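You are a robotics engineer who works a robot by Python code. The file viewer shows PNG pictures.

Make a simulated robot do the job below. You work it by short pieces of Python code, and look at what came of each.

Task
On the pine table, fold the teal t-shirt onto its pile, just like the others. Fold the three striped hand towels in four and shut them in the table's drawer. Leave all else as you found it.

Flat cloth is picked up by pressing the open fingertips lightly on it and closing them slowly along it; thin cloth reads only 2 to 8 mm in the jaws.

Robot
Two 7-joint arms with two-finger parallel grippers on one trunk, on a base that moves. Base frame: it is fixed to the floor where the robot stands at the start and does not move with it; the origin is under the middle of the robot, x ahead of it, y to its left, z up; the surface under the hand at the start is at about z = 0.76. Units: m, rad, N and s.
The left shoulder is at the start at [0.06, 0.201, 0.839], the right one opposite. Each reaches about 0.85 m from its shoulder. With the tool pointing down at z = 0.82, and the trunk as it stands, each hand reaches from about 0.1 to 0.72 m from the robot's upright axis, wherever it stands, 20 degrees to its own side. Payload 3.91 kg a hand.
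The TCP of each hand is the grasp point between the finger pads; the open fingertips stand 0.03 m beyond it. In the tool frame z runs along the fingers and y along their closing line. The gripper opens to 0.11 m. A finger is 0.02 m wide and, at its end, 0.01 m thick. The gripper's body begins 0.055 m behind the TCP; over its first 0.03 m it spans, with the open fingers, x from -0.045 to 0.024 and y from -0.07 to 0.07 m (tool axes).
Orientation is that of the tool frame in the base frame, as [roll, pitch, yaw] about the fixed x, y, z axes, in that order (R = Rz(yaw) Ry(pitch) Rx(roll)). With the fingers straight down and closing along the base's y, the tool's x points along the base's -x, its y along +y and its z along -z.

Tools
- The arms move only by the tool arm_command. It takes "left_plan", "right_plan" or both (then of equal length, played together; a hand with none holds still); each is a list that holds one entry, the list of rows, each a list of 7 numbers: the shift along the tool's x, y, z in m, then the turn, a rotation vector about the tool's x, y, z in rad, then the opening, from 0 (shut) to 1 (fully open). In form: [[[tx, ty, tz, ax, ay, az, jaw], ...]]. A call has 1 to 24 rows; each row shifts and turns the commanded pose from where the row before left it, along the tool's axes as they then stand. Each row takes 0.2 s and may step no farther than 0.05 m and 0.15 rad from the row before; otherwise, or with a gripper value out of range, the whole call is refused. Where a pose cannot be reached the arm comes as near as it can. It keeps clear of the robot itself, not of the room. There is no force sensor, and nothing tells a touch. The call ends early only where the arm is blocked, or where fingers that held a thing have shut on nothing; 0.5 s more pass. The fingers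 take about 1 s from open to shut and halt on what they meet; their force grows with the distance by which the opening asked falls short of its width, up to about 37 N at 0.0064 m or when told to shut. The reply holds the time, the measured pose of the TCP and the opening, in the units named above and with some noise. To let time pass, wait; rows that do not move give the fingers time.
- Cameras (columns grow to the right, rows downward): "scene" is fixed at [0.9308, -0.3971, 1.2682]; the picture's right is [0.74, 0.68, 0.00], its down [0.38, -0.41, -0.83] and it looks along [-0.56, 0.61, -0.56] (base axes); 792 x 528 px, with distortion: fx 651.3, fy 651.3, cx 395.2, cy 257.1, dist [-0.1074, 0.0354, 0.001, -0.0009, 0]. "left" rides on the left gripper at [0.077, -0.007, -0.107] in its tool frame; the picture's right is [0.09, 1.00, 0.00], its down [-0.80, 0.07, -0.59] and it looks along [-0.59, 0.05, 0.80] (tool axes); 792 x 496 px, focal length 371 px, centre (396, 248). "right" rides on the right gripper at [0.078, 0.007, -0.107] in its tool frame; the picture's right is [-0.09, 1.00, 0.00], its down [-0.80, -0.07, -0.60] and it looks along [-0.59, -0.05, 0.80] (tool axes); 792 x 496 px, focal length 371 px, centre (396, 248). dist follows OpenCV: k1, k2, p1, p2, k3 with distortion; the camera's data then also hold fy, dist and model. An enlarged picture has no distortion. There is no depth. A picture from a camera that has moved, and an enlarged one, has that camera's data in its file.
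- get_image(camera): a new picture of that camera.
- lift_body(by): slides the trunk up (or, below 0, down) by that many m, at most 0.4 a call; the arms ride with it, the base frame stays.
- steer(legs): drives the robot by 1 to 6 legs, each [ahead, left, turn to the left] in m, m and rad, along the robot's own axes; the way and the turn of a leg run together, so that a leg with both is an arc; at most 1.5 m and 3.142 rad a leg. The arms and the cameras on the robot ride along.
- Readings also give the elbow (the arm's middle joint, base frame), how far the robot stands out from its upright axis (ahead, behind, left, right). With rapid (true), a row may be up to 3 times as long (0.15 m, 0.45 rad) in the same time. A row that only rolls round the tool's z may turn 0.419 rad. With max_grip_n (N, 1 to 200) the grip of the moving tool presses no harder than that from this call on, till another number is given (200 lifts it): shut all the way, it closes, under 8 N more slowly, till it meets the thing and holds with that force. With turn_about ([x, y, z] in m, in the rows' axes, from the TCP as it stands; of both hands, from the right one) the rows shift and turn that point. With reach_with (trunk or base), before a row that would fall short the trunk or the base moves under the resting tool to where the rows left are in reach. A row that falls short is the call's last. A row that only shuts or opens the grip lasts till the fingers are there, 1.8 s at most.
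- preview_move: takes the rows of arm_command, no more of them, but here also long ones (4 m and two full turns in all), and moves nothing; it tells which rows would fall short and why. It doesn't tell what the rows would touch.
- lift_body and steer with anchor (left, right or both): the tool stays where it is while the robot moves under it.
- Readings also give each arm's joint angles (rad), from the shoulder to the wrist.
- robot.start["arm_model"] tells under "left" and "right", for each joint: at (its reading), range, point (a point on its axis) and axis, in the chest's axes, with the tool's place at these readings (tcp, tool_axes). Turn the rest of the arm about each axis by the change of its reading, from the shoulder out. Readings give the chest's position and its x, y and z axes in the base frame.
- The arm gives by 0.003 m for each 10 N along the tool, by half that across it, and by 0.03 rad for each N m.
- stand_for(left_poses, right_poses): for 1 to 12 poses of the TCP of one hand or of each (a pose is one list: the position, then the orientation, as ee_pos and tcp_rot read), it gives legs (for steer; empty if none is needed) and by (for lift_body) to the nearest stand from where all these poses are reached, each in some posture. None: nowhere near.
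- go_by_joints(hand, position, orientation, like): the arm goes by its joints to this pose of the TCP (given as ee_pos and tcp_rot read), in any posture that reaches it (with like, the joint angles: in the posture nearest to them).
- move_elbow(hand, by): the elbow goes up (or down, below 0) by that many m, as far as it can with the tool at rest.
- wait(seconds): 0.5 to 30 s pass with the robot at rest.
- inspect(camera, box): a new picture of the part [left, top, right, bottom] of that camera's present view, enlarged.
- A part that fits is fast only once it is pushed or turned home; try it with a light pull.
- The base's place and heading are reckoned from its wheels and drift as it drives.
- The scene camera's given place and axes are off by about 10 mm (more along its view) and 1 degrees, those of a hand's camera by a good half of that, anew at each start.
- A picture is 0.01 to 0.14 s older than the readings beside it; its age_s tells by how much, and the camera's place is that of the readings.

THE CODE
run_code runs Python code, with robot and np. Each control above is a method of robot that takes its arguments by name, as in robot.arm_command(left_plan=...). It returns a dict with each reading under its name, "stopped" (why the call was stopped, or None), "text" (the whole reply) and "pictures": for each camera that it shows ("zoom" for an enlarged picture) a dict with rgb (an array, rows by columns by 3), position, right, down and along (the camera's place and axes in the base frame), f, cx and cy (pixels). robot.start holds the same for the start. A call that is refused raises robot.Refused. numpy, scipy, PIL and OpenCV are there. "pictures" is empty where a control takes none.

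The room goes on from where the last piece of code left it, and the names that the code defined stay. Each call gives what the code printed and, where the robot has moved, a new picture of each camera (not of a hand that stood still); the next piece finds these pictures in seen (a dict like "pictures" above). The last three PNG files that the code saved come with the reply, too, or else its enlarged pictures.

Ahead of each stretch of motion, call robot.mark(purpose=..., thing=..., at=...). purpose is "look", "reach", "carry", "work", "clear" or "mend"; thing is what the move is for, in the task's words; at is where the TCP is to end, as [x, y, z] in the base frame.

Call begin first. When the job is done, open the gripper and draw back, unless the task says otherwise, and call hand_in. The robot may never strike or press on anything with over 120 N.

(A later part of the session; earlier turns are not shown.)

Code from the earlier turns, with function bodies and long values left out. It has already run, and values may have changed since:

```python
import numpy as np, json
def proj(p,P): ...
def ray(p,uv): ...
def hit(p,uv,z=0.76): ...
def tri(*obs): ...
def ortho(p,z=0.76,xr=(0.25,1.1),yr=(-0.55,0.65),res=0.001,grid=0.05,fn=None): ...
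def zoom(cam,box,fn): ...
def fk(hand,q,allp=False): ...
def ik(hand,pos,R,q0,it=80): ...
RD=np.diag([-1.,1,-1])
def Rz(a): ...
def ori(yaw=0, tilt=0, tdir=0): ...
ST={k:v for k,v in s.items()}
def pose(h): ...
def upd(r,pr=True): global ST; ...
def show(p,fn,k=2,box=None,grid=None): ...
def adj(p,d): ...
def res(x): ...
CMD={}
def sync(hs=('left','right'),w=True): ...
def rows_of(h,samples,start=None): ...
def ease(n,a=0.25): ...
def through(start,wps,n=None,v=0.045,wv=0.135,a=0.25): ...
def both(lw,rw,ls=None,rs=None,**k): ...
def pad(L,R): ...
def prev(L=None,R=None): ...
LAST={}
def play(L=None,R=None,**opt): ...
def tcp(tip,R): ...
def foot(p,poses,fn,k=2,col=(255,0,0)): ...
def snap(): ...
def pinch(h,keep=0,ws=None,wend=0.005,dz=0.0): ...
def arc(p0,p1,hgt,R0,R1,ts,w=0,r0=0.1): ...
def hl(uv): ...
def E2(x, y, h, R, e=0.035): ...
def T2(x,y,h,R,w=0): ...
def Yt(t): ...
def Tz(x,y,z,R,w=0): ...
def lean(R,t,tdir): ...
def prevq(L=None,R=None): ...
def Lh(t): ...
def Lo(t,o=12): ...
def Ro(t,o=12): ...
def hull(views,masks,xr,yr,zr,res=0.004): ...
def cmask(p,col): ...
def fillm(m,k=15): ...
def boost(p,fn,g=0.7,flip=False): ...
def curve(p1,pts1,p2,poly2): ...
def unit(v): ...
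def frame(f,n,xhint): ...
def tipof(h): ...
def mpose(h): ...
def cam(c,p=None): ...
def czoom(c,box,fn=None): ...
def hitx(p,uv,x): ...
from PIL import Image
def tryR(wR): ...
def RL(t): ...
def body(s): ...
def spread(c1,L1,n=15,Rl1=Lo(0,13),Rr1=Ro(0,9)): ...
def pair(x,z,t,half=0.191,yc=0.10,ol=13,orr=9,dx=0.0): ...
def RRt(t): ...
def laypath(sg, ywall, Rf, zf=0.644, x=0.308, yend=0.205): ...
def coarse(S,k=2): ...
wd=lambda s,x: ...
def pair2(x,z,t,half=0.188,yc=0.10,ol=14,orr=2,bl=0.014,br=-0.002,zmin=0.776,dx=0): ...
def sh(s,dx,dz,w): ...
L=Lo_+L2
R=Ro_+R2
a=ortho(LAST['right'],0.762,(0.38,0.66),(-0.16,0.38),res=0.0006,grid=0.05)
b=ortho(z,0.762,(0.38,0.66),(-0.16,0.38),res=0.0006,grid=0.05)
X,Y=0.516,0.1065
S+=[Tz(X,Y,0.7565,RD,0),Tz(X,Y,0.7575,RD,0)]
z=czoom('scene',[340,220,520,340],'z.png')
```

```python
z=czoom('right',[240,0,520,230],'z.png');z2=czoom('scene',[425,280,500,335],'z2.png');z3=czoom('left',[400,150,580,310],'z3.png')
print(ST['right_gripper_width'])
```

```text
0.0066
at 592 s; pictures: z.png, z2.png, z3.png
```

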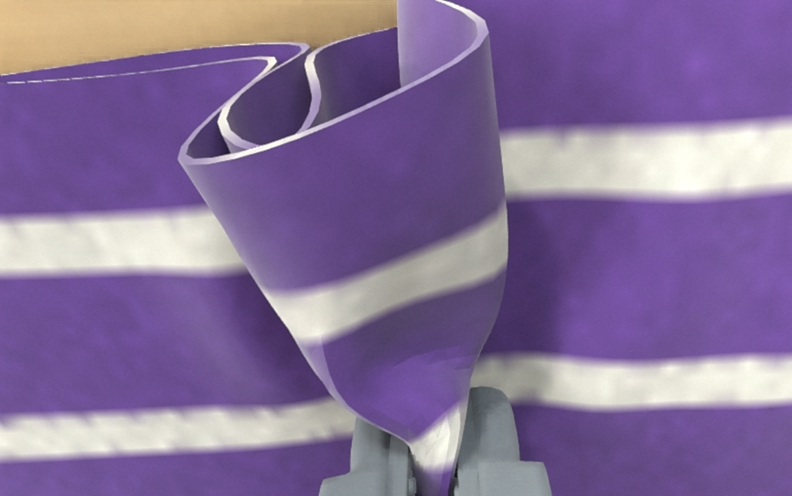

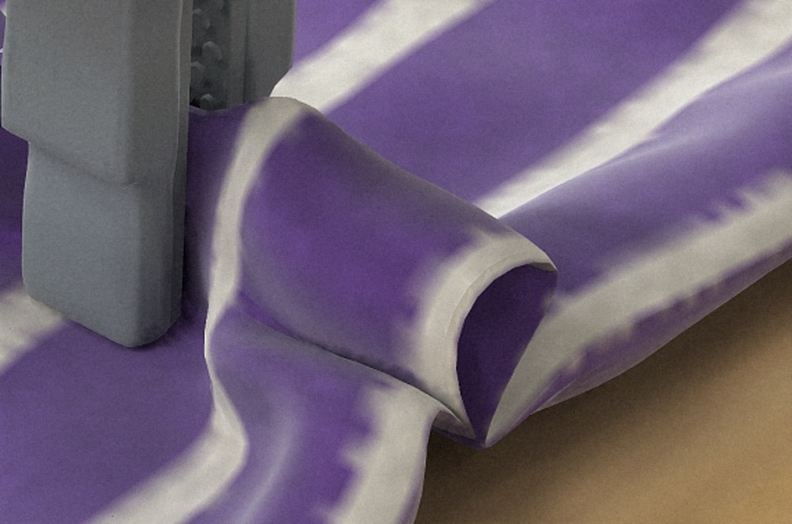

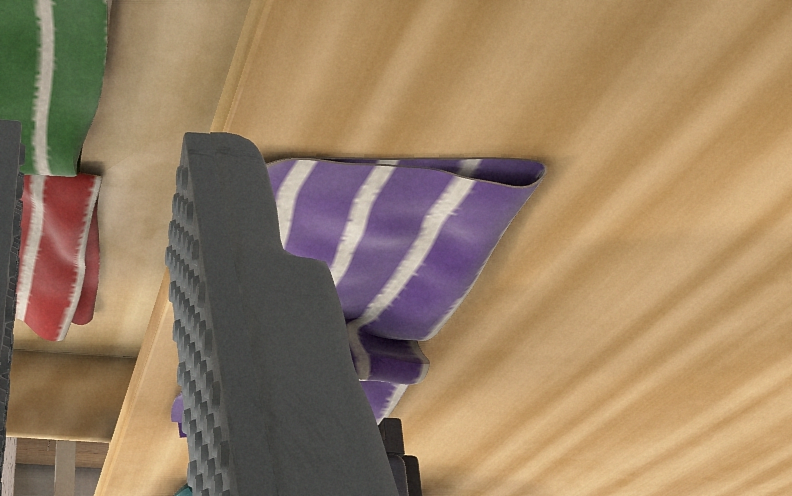

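```python
S=through(CMD['right'],[Tz(X,Y,0.80,RD),Tz(X,Y,0.90,RD),Tz(X-0.008,Y+0.012,0.955,RD),Tz(0.46,0.21,0.965,RD),Tz(0.37,0.35,0.95,RD),Tz(0.31,0.425,0.93,RD)],v=0.03)
print(len(S),prevq(None,S[:24]))
print(np.round(RRt(0)-RD,3).max())
for s in S: print(np.round(s[0]+0.03*s[1][:,2],3))
```

```text
22 every row is in reach
0.0
[0.516 0.106 0.768]
[0.516 0.106 0.784]
[0.516 0.106 0.805]
[0.516 0.106 0.832]
[0.516 0.106 0.862]
[0.516 0.106 0.892]
[0.514 0.109 0.926]
[0.509 0.117 0.954]
[0.5   0.133 0.959]
[0.486 0.161 0.963]
[0.47  0.193 0.965]
[0.454 0.22  0.965]
[0.439 0.246 0.964]
[0.423 0.271 0.961]
[0.407 0.297 0.958]
[0.39  0.322 0.955]
[0.373 0.346 0.951]
[0.355 0.37  0.946]
[0.339 0.39  0.941]
[0.326 0.406 0.936]
[0.316 0.418 0.932]
[0.31  0.425 0.93 ]
at 592 s; pictures: scene
```

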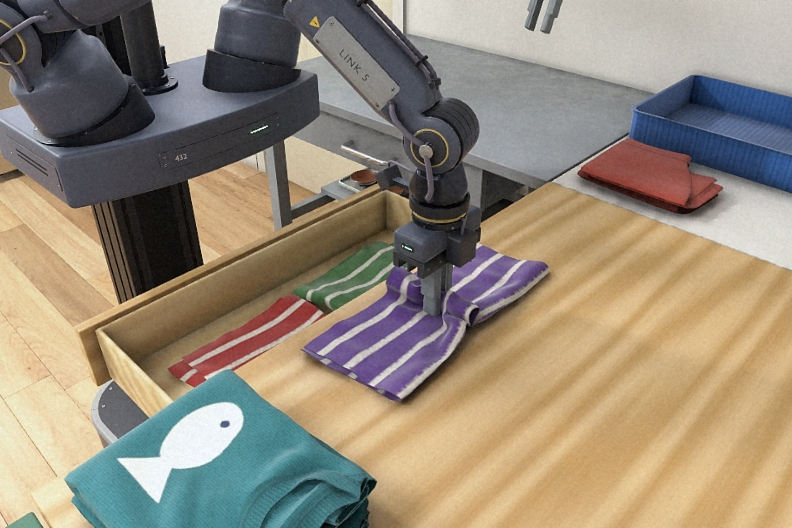

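```python
S=through(CMD['right'],[Tz(X,Y,0.80,RD),Tz(X,Y,0.90,RD),Tz(X-0.004,Y+0.006,0.962,RD)],v=0.028)
robot.mark(purpose='work',thing='purple striped hand towel',at=[float(v) for v in S[-1][0]])
r=play(None,S);snap()
z=czoom('scene',[300,90,560,340],'z.png')
```

```text
t 594.2 stop None | L [0.3508, 0.5931, 1.0255] 0.0199 | R [0.5116, 0.1131, 0.992] 0.0036
   right err mm [-0.4  0.6  0. ] rot [-0.4 -0.1  0.2]
at 595 s; pictures: scene, right, z.png
```

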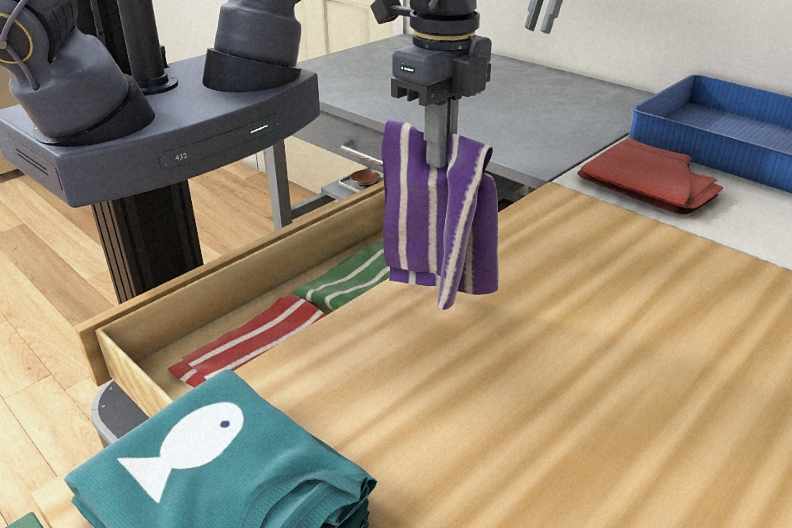

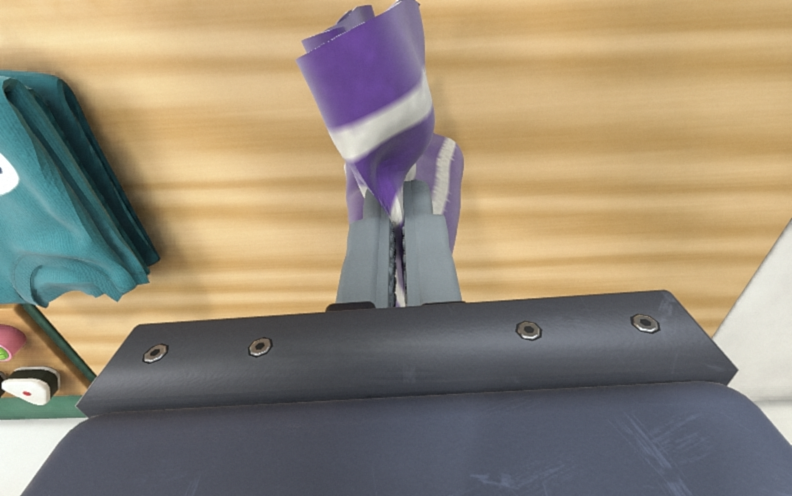

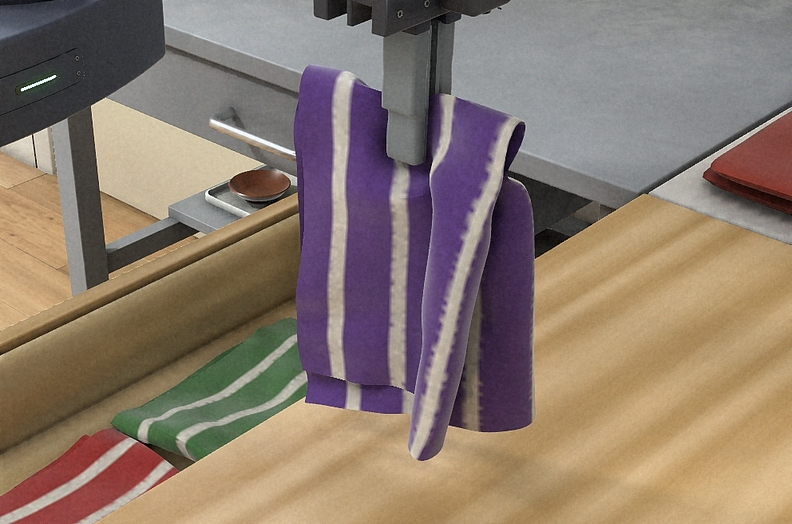

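```python
z1=czoom('right',[250,0,530,240],'z1.png');z2=czoom('scene',[370,105,520,215],'z2.png')
print(proj(LAST['left'],np.array([[0.512,0.112,0.96],[0.512,0.112,0.79]])))
Image.fromarray(LAST['left']['rgb']).save('l.png')
for uv in [(305,402),(425,460),(533,425),(305,68),(523,125),(345,380),(410,165)]:
    o,d=ray(z,uv);print(uv,np.round(o+d*(0.112-o[1])/d[1],3))
```

```text
[[472.23   364.175 ]
 [465.0223 267.8302]]
(305, 402) [0.425 0.112 0.763]
(425, 460) [0.525 0.112 0.768]
(533, 425) [0.599 0.112 0.831]
(305, 68) [0.43  0.112 0.992]
(523, 125) [0.577 0.112 1.001]
(345, 380) [0.46  0.112 0.797]
(410, 165) [0.507 0.112 0.957]
at 596 s; pictures: z1.png, z2.png, l.png
```

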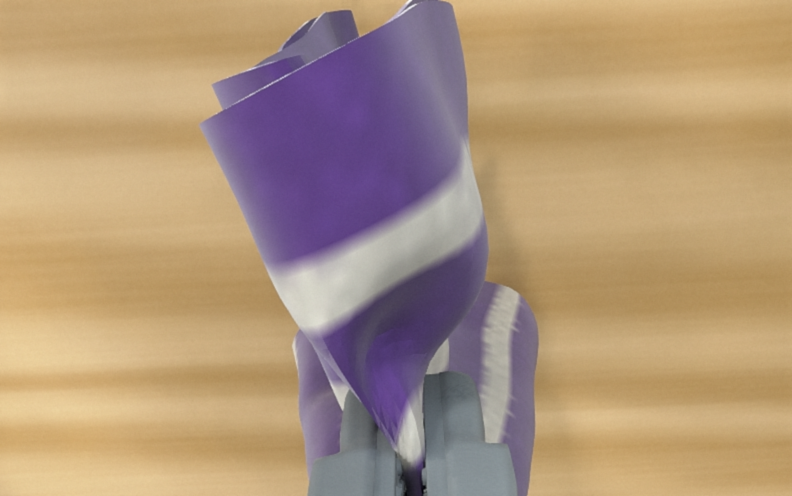

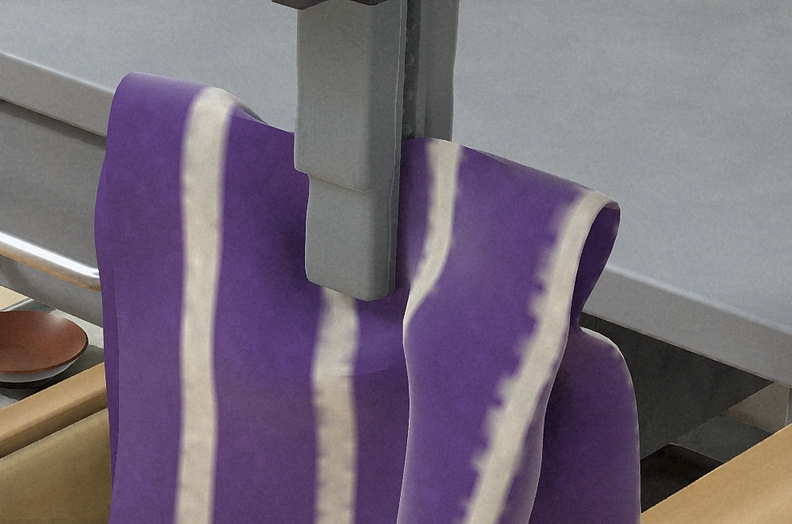

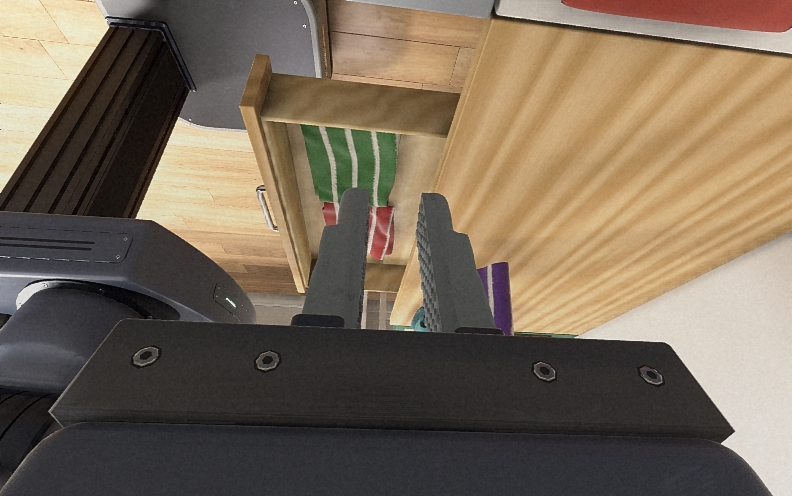

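```python
XD=0.308
S=through(CMD['right'],[Tz(0.46,0.21,0.965,RD),Tz(0.37,0.35,0.952,RD),Tz(XD+0.004,0.42,0.928,RD),Tz(XD,0.425,0.90,RD)],v=0.03)
t=prevq(None,S);print(len(S),t)
if 'every row' in t:
    robot.mark(purpose='carry',thing='purple striped hand towel',at=[float(v) for v in S[-1][0]])
    r=play(None,S);snap()
    z=czoom('scene',[310,50,540,290],'z.png')
    Image.fromarray(LAST['left']['rgb']).save('l.png')
```

```text
16 every row is in reach
t 599.8 stop None | L [0.3508, 0.5931, 1.0256] 0.0199 | R [0.3069, 0.4263, 0.9285] 0.0036
   right err mm [-1.1  1.3 -1.5] rot [-0.  -0.1  0.1]
at 601 s; pictures: scene, right, z.png, l.png
```

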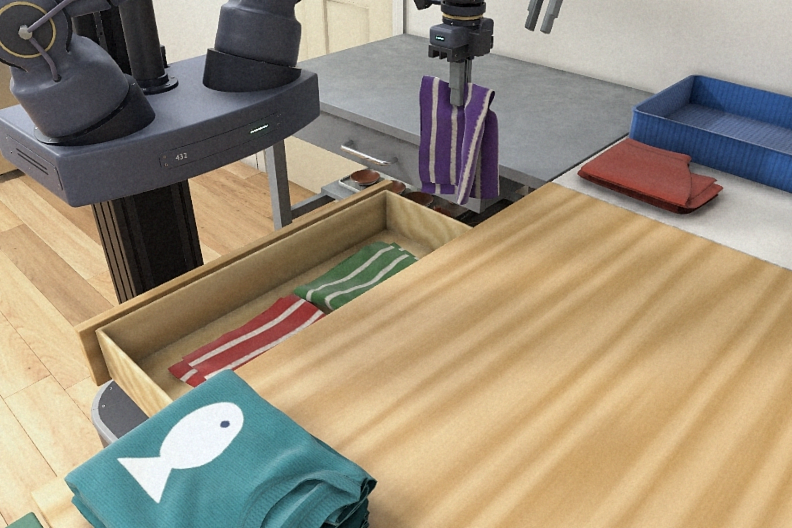

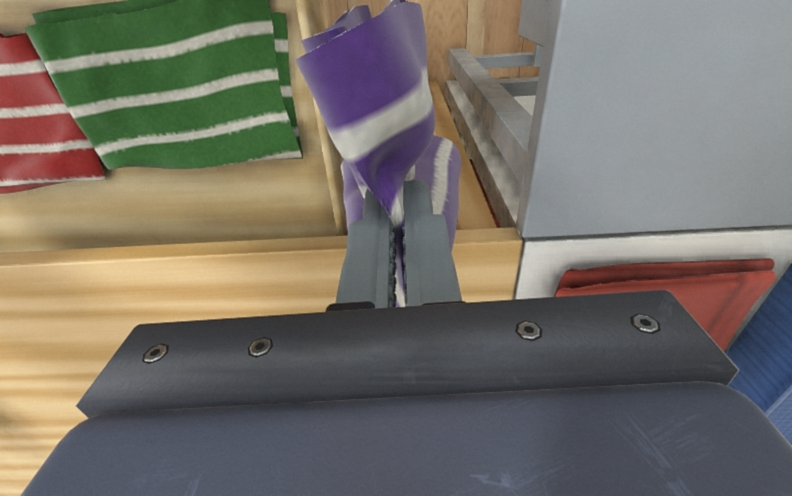

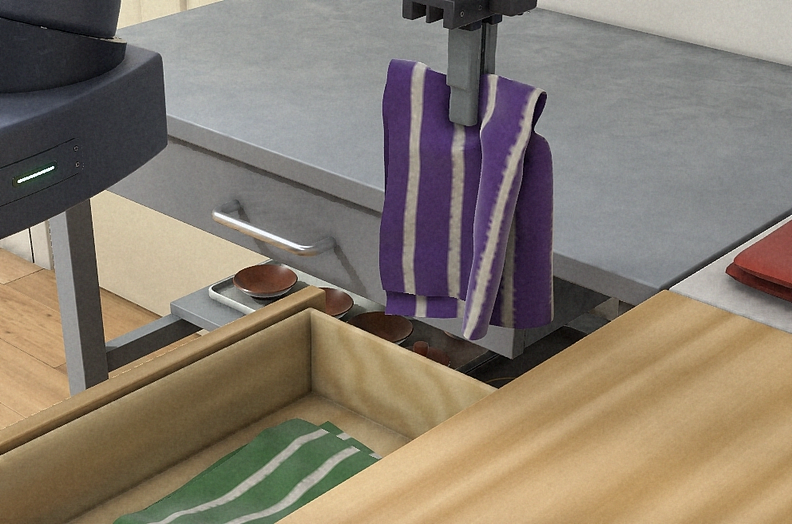

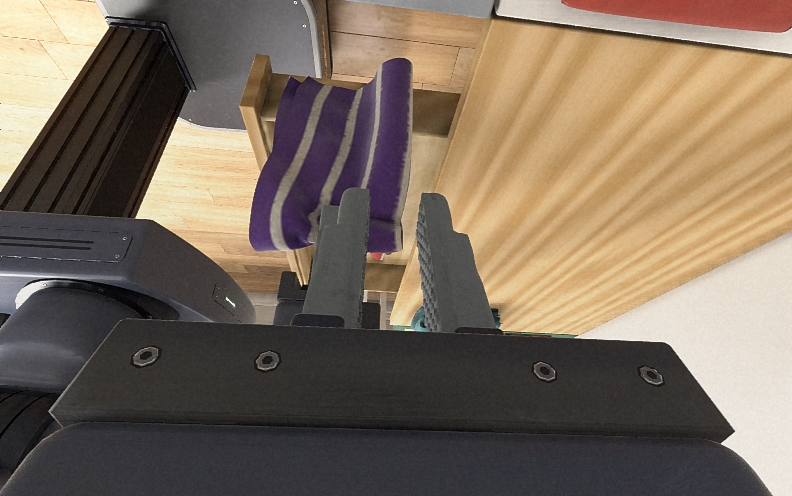

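```python
def dr(y,z,t,w=0,x=None): return Tz(XD if x is None else x,y,z,RRt(t),w)
S=through(CMD['right'],[dr(0.423,0.868,0),dr(0.382,0.85,2),dr(0.32,0.828,10),dr(0.275,0.807,17),dr(0.245,0.789,23)],v=0.022)
t=prevq(None,S);print(len(S),t)
if 'every row' in t:
    robot.mark(purpose='carry',thing='purple striped hand towel',at=[float(v) for v in S[-1][0]])
    r=play(None,S);snap()
    z=czoom('scene',[290,140,500,320],'z.png')
    z2=czoom('left',[230,50,470,250],'z2.png')
```

```text
13 every row is in reach
t 604.5 stop None | L [0.3507, 0.5932, 1.0256] 0.0199 | R [0.3075, 0.2341, 0.8163] 0.0035
   right err mm [-0.5  0.8 -0.3] rot [-0.1 -0.1  0.1]
at 605 s; pictures: scene, right, z.png, z2.png
```

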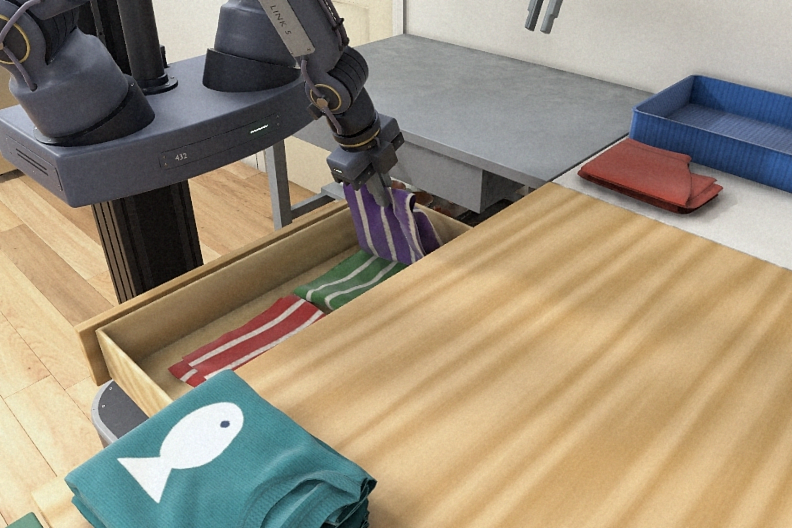

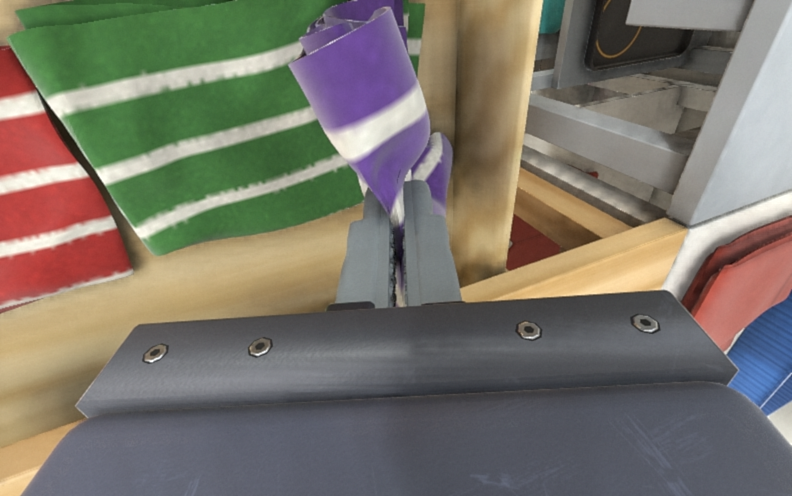

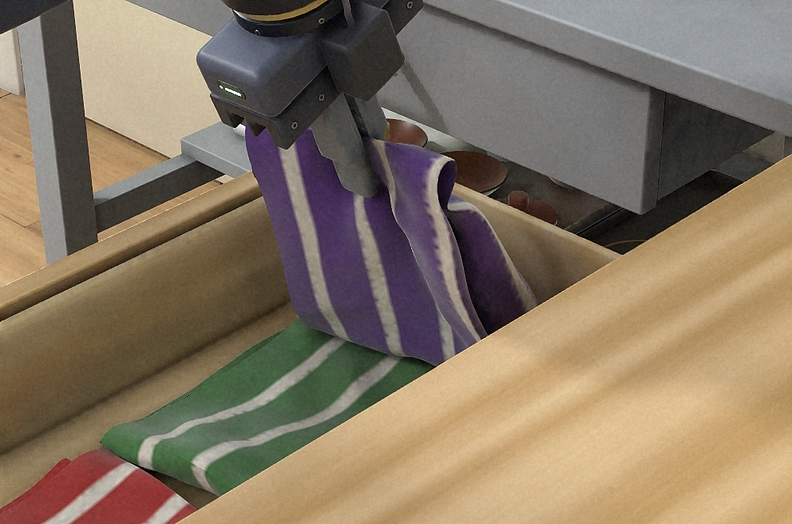

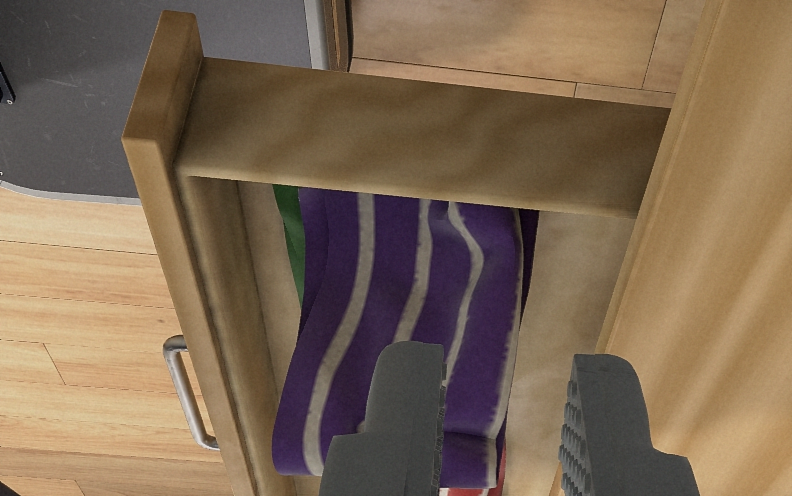

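```python
for uv in [(300,320),(345,340),(400,356),(440,365)]:
    print(uv,np.round(hit(z,uv,0.662),3))
z3=czoom('right',[270,0,480,160],'z3.png')
ortho(LAST['right'],0.658,(0.2,0.42),(0.0,0.40),res=0.0005,grid=0.05,fn='o.png');
```

```text
(300, 320) [0.225 0.255 0.662]
(345, 340) [0.26  0.257 0.662]
(400, 356) [0.296 0.267 0.662]
(440, 365) [0.32  0.276 0.662]
at 605 s; pictures: z3.png, o.png
```

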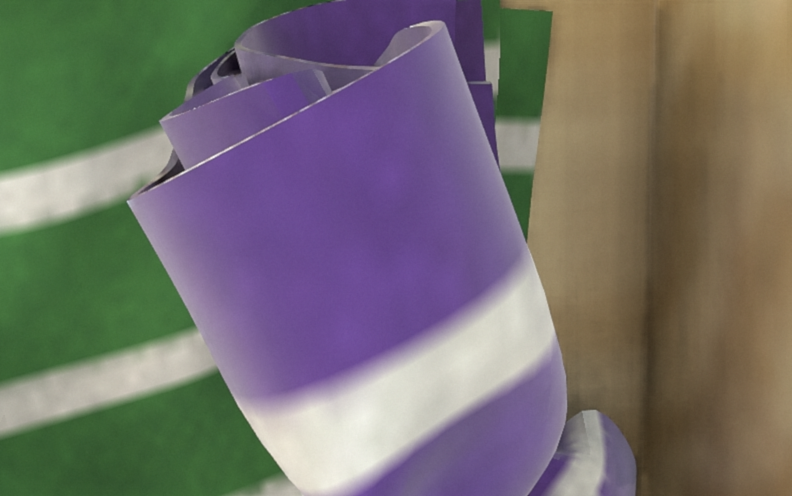

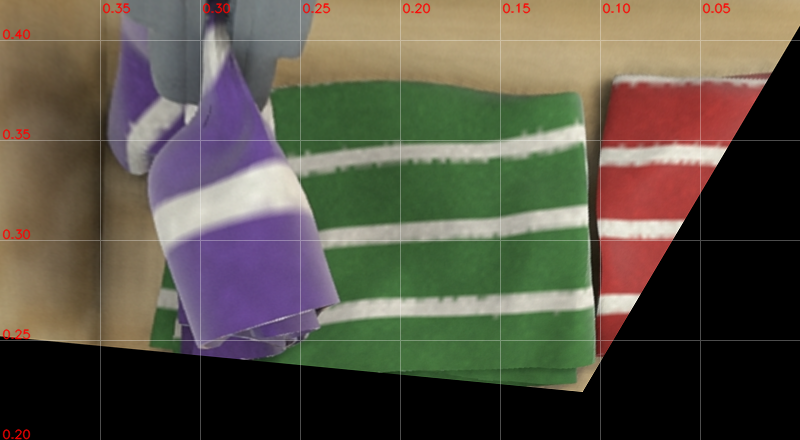

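```python
S=through(CMD['right'],[dr(0.215,0.778,28),dr(0.19,0.76,33),dr(0.166,0.732,39),dr(0.150,0.703,44),dr(0.141,0.686,46)],v=0.02)
t=prevq(None,S);print(len(S),t)
if 'every row' in t:
    robot.mark(purpose='carry',thing='purple striped hand towel',at=[float(v) for v in S[-1][0]])
    r=play(None,S);snap()
    z=czoom('scene',[260,180,470,340],'z.png')
    z2=czoom('left',[230,50,470,250],'z2.png')
```

```text
10 every row is in reach
t 607.5 stop None | L [0.3507, 0.5931, 1.0256] 0.0199 | R [0.3074, 0.1195, 0.7062] 0.0035
   right err mm [-0.6  0.1 -0.6] rot [-0.2 -0.1  0. ]
at 608 s; pictures: scene, right, z.png, z2.png
```

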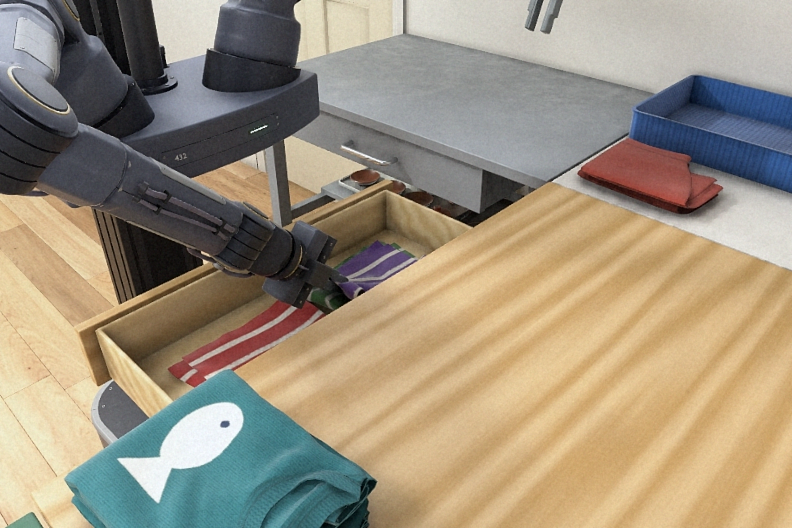

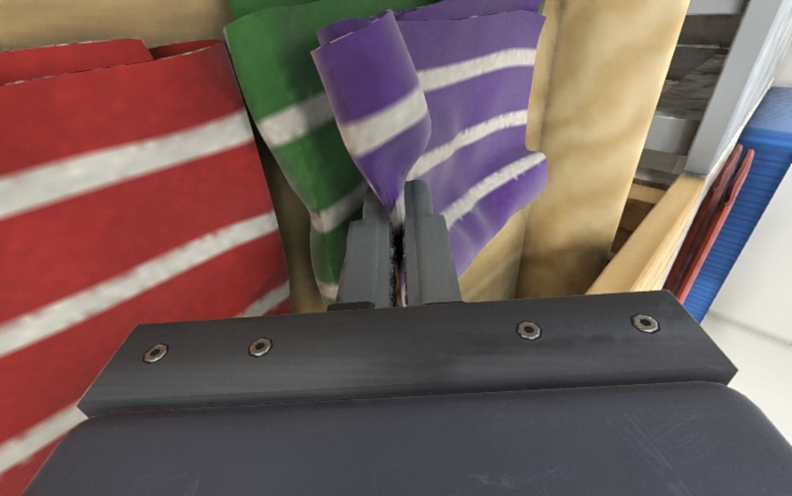

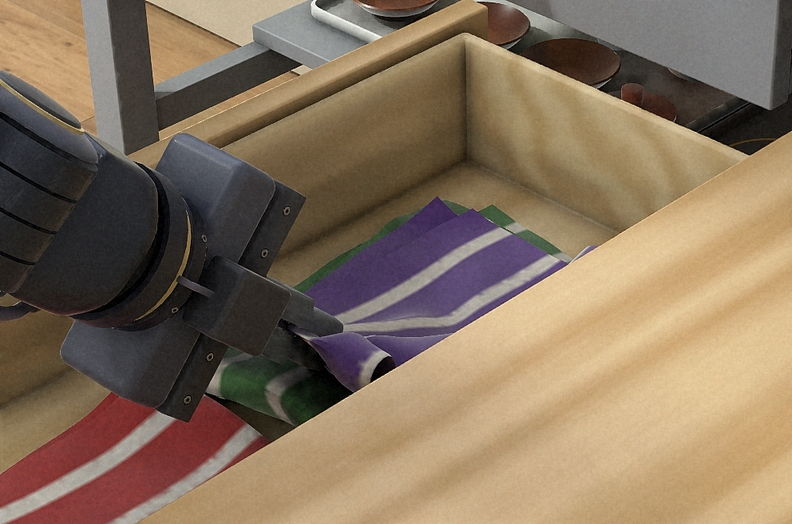

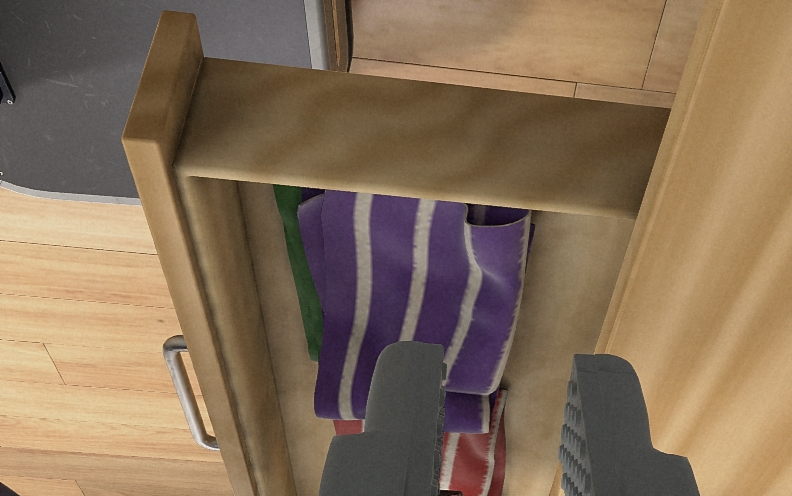

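```python
z3=czoom('right',[300,0,600,300],'z3.png')
a=ortho(LAST['right'],0.668,(0.2,0.42),(0.05,0.38),res=0.0005,grid=0.05)
b=ortho(z2,0.668,(0.2,0.42),(0.05,0.38),res=0.0005,grid=0.05)
Image.fromarray(np.vstack([a,b])).save('o.png')
```

```text
at 608 s; pictures: z3.png, o.png
```

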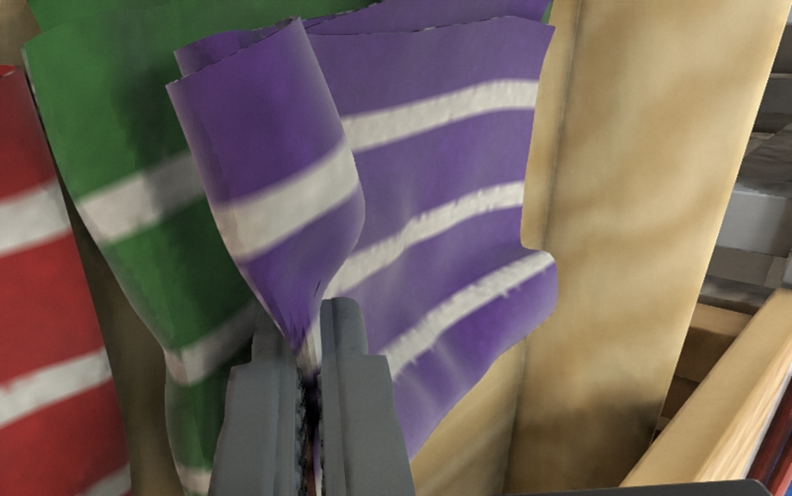

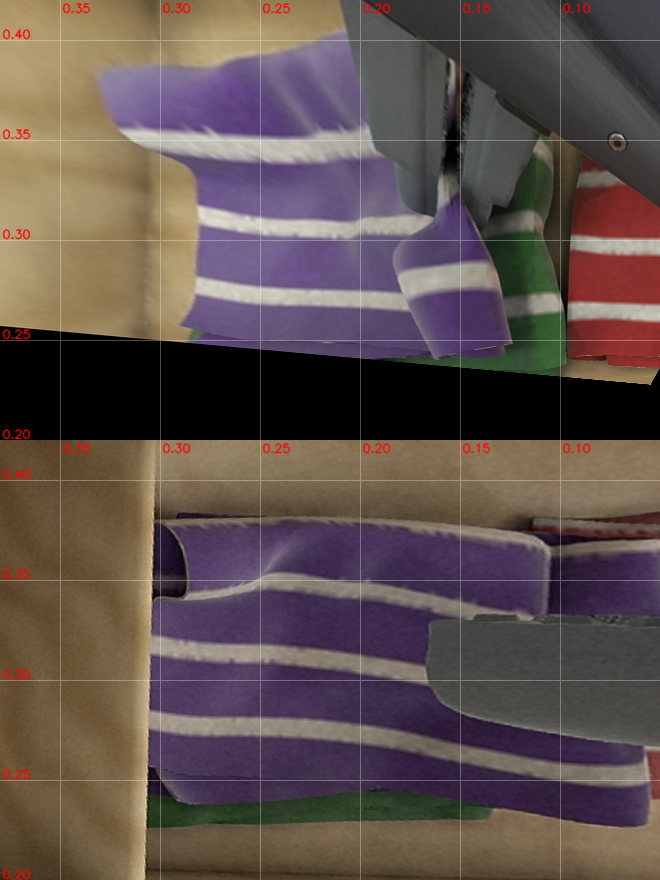

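```python
print(ST['left_elbow'],ST['right_elbow'],ST['stands out'],ST['robot x, y, heading'],ST['trunk travel left (down, up)'])
FW=lambda t:ori(0,t,0)
S=[dr(0.141,0.687,46,0.012),dr(0.140,0.689,46,0.024),dr(0.138,0.690,46,0.024)]
S+=through(S[-1],[dr(0.112,0.697,46,0.024),dr(0.085,0.718,44,0.024),Tz(0.325,0.075,0.775,lean(RRt(22),12,0),0.02),Tz(0.36,0.088,0.80,FW(28),0.012)],v=0.03)
print(len(S),prevq(None,S))
for s in S: print(np.round(s[0]+0.03*s[1][:,2],3))
for k,p in robot.start['pictures'].items(): print(k)
Image.fromarray(robot.start['pictures']['scene']['rgb']).save('s0.png')
```

```text
[0.052, 0.589, 1.25] [0.317, -0.253, 1.066] [0.45, 0.29, 0.65, 0.42] [-0.0499, 0.0866, -0.001] [-0.542, 0.048]
14 every row is in reach
[0.308 0.141 0.687]
[0.308 0.14  0.689]
[0.308 0.138 0.69 ]
[0.308 0.126 0.692]
[0.308 0.105 0.7  ]
[0.308 0.085 0.719]
[0.311 0.082 0.736]
[0.316 0.079 0.755]
[0.322 0.076 0.77 ]
[0.329 0.074 0.78 ]
[0.337 0.076 0.789]
[0.347 0.08  0.795]
[0.355 0.085 0.799]
[0.36  0.088 0.8  ]
scene
right
left
at 608 s; pictures: scene, s0.png
```

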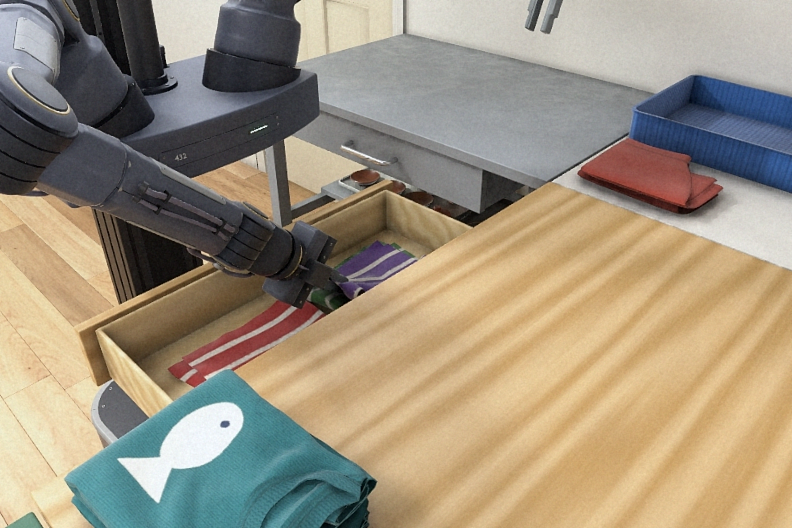

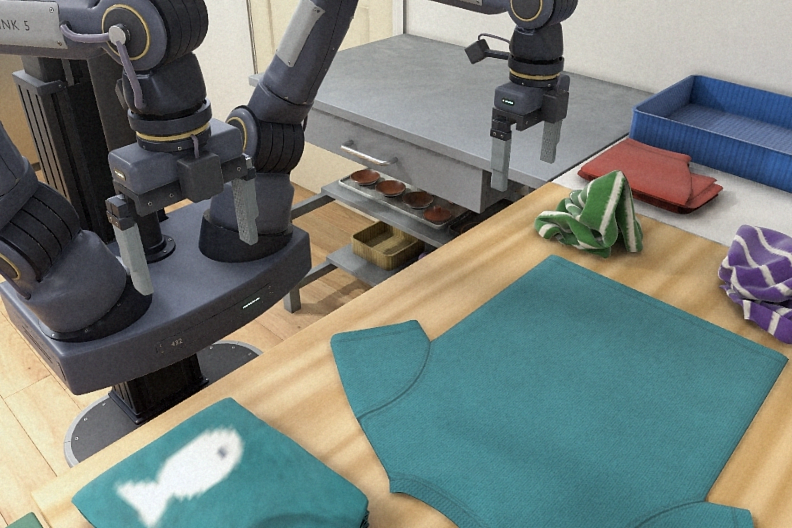

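```python
robot.mark(purpose='clear',thing='purple striped hand towel',at=[float(v) for v in S[-1][0]])
r=play(None,S[:10]);snap()
z=czoom('scene',[150,180,470,400],'z.png')
z2=czoom('left',[230,50,470,290],'z2.png')
ortho(LAST['right'],0.668,(0.18,0.43),(-0.2,0.38),res=0.0007,grid=0.05,fn='o.png');
```

```text
t 610.7 stop None | L [0.3512, 0.5925, 1.026] 0.0199 | R [0.3218, 0.0648, 0.8072] 0.0188
   right err mm [-0.2  0.3 -0.3] rot [-0.2 -0.1 -0.1]
at 611 s; pictures: scene, right, z.png, z2.png, o.png
```

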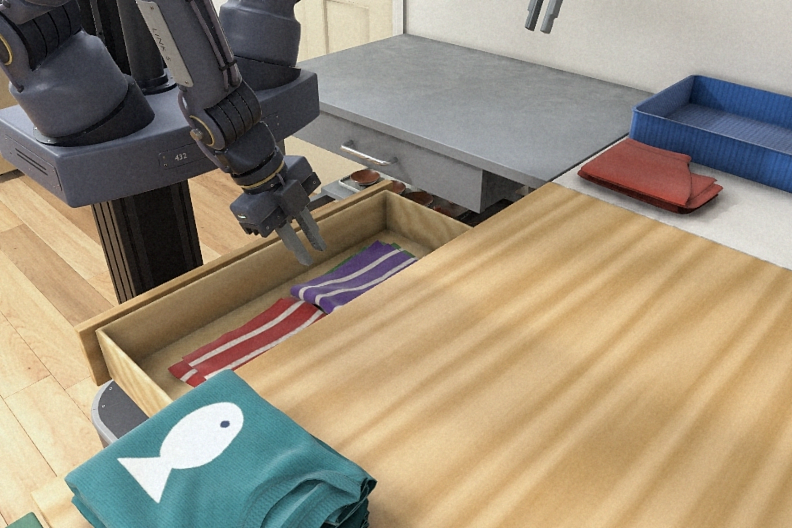

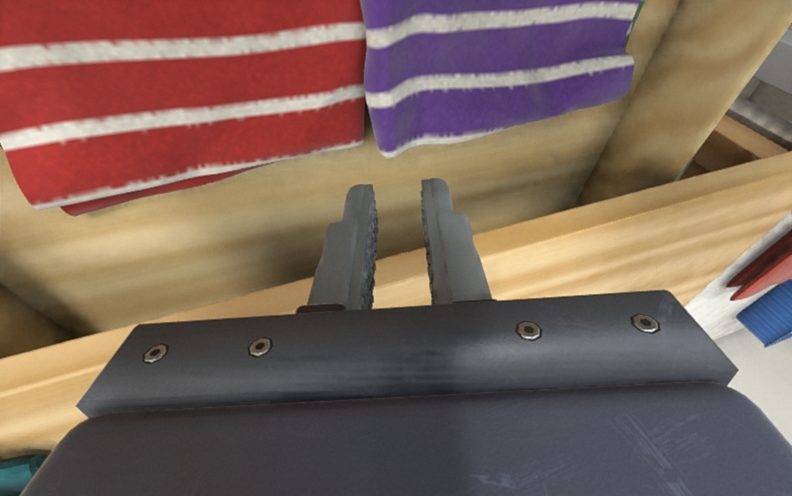

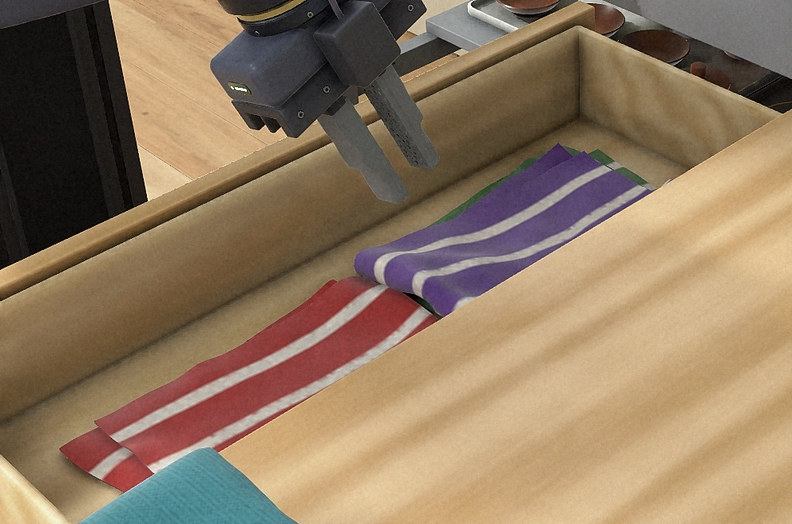

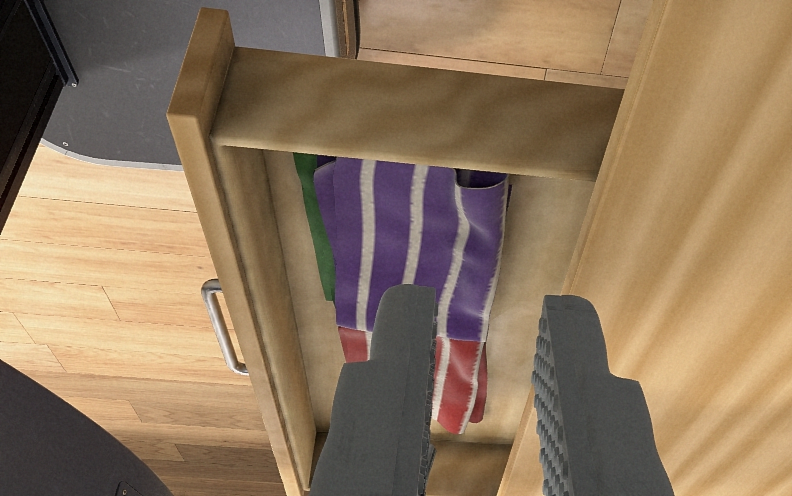

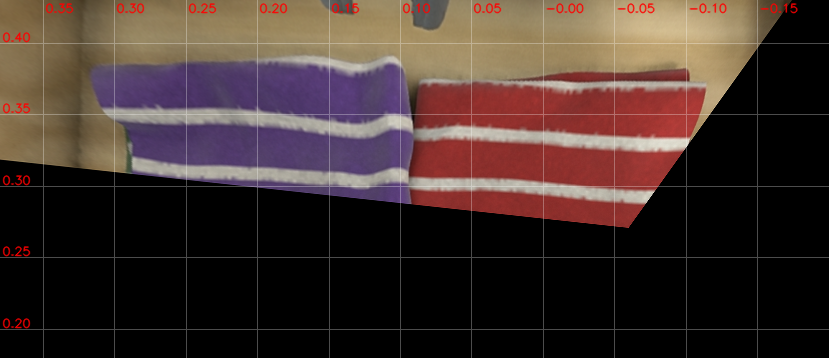

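```python
zr=czoom('right',[540,0,700,120],'zr.png')
zl=czoom('left',[345,85,405,125],'zl.png')
zs=czoom('scene',[280,230,430,330],'zs.png')
```

```text
at 611 s; pictures: zr.png, zl.png, zs.png
```

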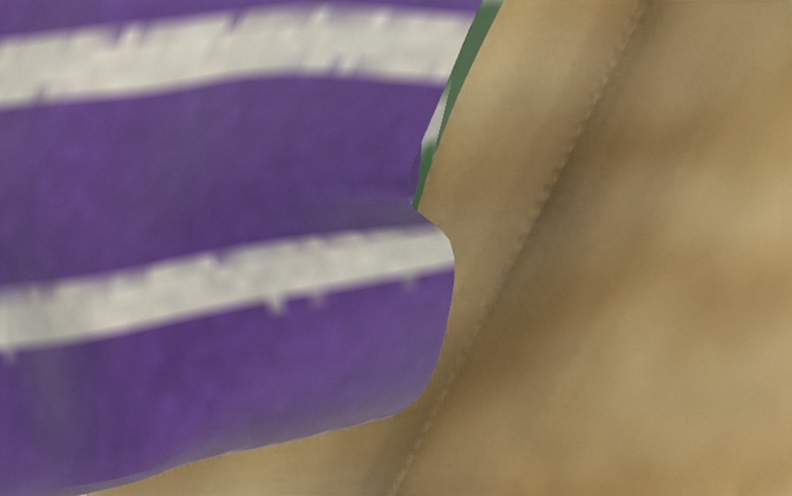

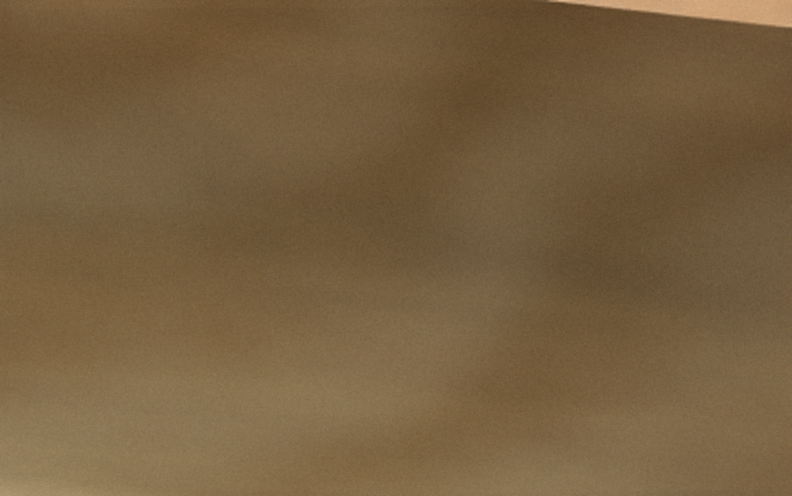

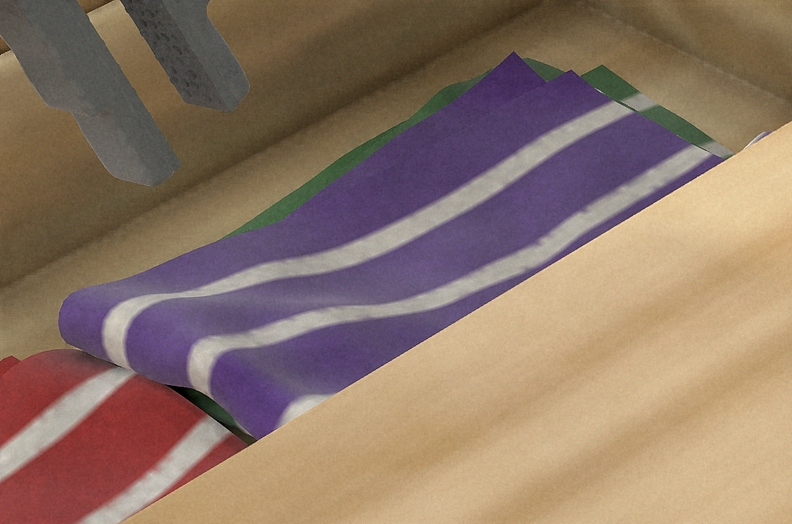

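```python
print(tri((zr,(450,245)),(zs,(760,135))))
print(tri((zr,(450,245)),(z2,(460,184))))
print(tri((zr,(450,245)),(z2,(460,184)),(zs,(760,135))))
pr=LAST['right']
print(tri((pr,(378,98)),(zs,(300,400))))
print(tri((pr,(378,36)),(zs,(205,350))))
```

```text
(array([0.341 , 0.2866, 0.6847]), [0.0004, 0.0004])
(array([0.3459, 0.2967, 0.6759]), [0.0001, 0.0001])
(array([0.3424, 0.2937, 0.6786]), [0.002, 0.0054, 0.0063])
(array([0.3349, 0.0957, 0.6838]), [0.0006, 0.0006])
(array([0.2988, 0.0946, 0.6855]), [0.0019, 0.0019])
at 611 s; pictures: none, as the robot has not moved
```

```python
p,Rm=pose('right')
robot.mark(purpose='reach',thing="the table's drawer",at=[float(p[0]-0.23),float(p[1]),float(p[2])])
r=upd(robot.steer(legs=[[-0.23,0,0]]));print(r['text'][:600])
sync(w=False);snap()
print(tipof('right'),ST['robot x, y, heading'])
ortho(LAST['right'],0.668,(0.1,0.43),(-0.2,0.38),res=0.0007,grid=0.05,fn='o.png');
```

```text
t 612.5 stop None | L [0.1272, 0.5896, 1.0251] 0.0199 | R [0.0942, 0.0623, 0.8065] 0.0188
time: 612.5
left_ee_pos: [0.1272, 0.5896, 1.0251]
left_tcp_rot: [3.14, 0.438, 1.565]
left_gripper_width: 0.0199
left_joint angles: [1.398, 0.761, 1.194, 1.251, -0.611, 1.58, -1.885]
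left_elbow: [-0.173, 0.588, 1.25]
right_ee_pos: [0.0942, 0.0623, 0.8065]
right_tcp_rot: [2.815, 0.25, 3.129]
right_gripper_width: 0.0188
right_joint angles: [-0.276, 1.023, -0.012, 2.18, 0.227, -0.297, -0.033]
right_elbow: [0.059, -0.103, 1.291]
trunk travel left (down, up): [-0.543, 0.047]
robot x, y, heading: [-0.2782, 0.0866, -0.002]
stands out: [0.46, 0.29, 0.65, 0.29]
chest position: [-0.274, 0.089, 1.0985]
ch
[0.1014 0.0718 0.779 ] [-0.2782, 0.0866, -0.002]
at 612 s; pictures: scene, right, left, o.png
```

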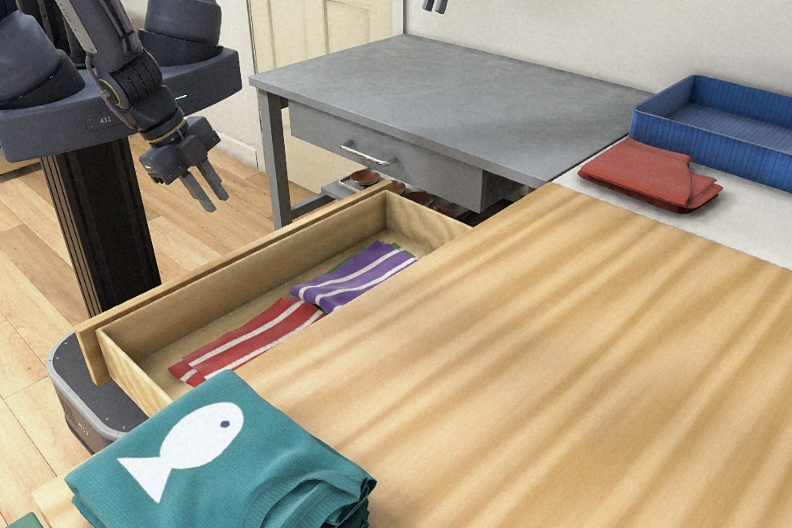

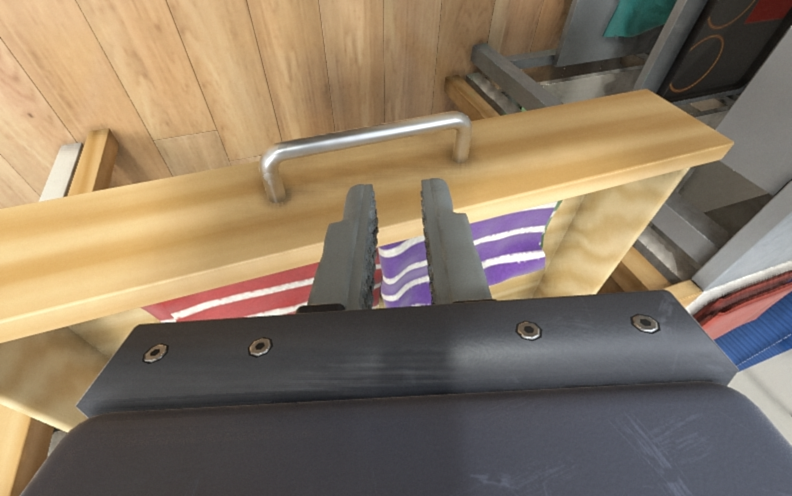

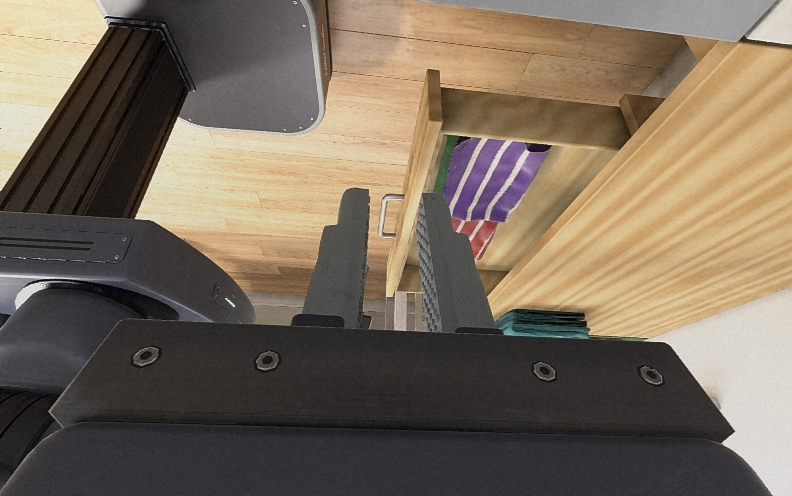

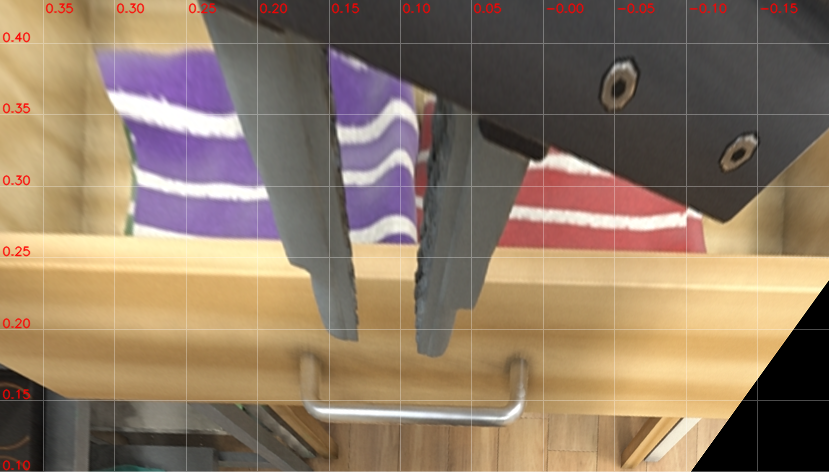

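```python
pr,pl,ps=LAST['right'],LAST['left'],LAST['scene']
print('front top corner',tri((pr,(733,143)),(pl,(429,120))))
print('front bottom corner',tri((pr,(647,90)),(pl,(427,69))))
print('post L',tri((pr,(461,157)),(pl,(402,198))))
print('post R',tri((pr,(276,197)),(pl,(393,235))))
print('top edge',hit(pr,(350,235),0.73),hit(pr,(100,293),0.73),hit(pr,(600,172),0.73))
YP=0.088;ZP=0.708
A=through(CMD['right'],[Tz(0.118,0.083,0.738,FW(27),0.018),Tz(0.146,YP,ZP,FW(36),0.018)],v=0.03)
B=through(A[-1],[Tz(0.20,YP,ZP,FW(41),0.018),Tz(0.30,YP,ZP,FW(50),0.018),Tz(0.41,YP,ZP,FW(56),0.018)],v=0.025)
print(len(A),len(B));print(prevq(None,(A+B)[:24]))
```

```text
front top corner (array([0.1779, 0.3838, 0.7284]), [0.0013, 0.0013])
front bottom corner (array([0.1774, 0.3841, 0.6322]), [0.0017, 0.0017])
post L (array([0.1653, 0.1567, 0.6806]), [0.0017, 0.0017])
post R (array([0.1601, 0.0187, 0.6796]), [0.004, 0.004])
top edge [0.1664 0.0562 0.73  ] [ 0.16   -0.0822  0.73  ] [0.1699 0.2458 0.73  ]
5 12
every row is in reach
at 612 s; pictures: scene
```

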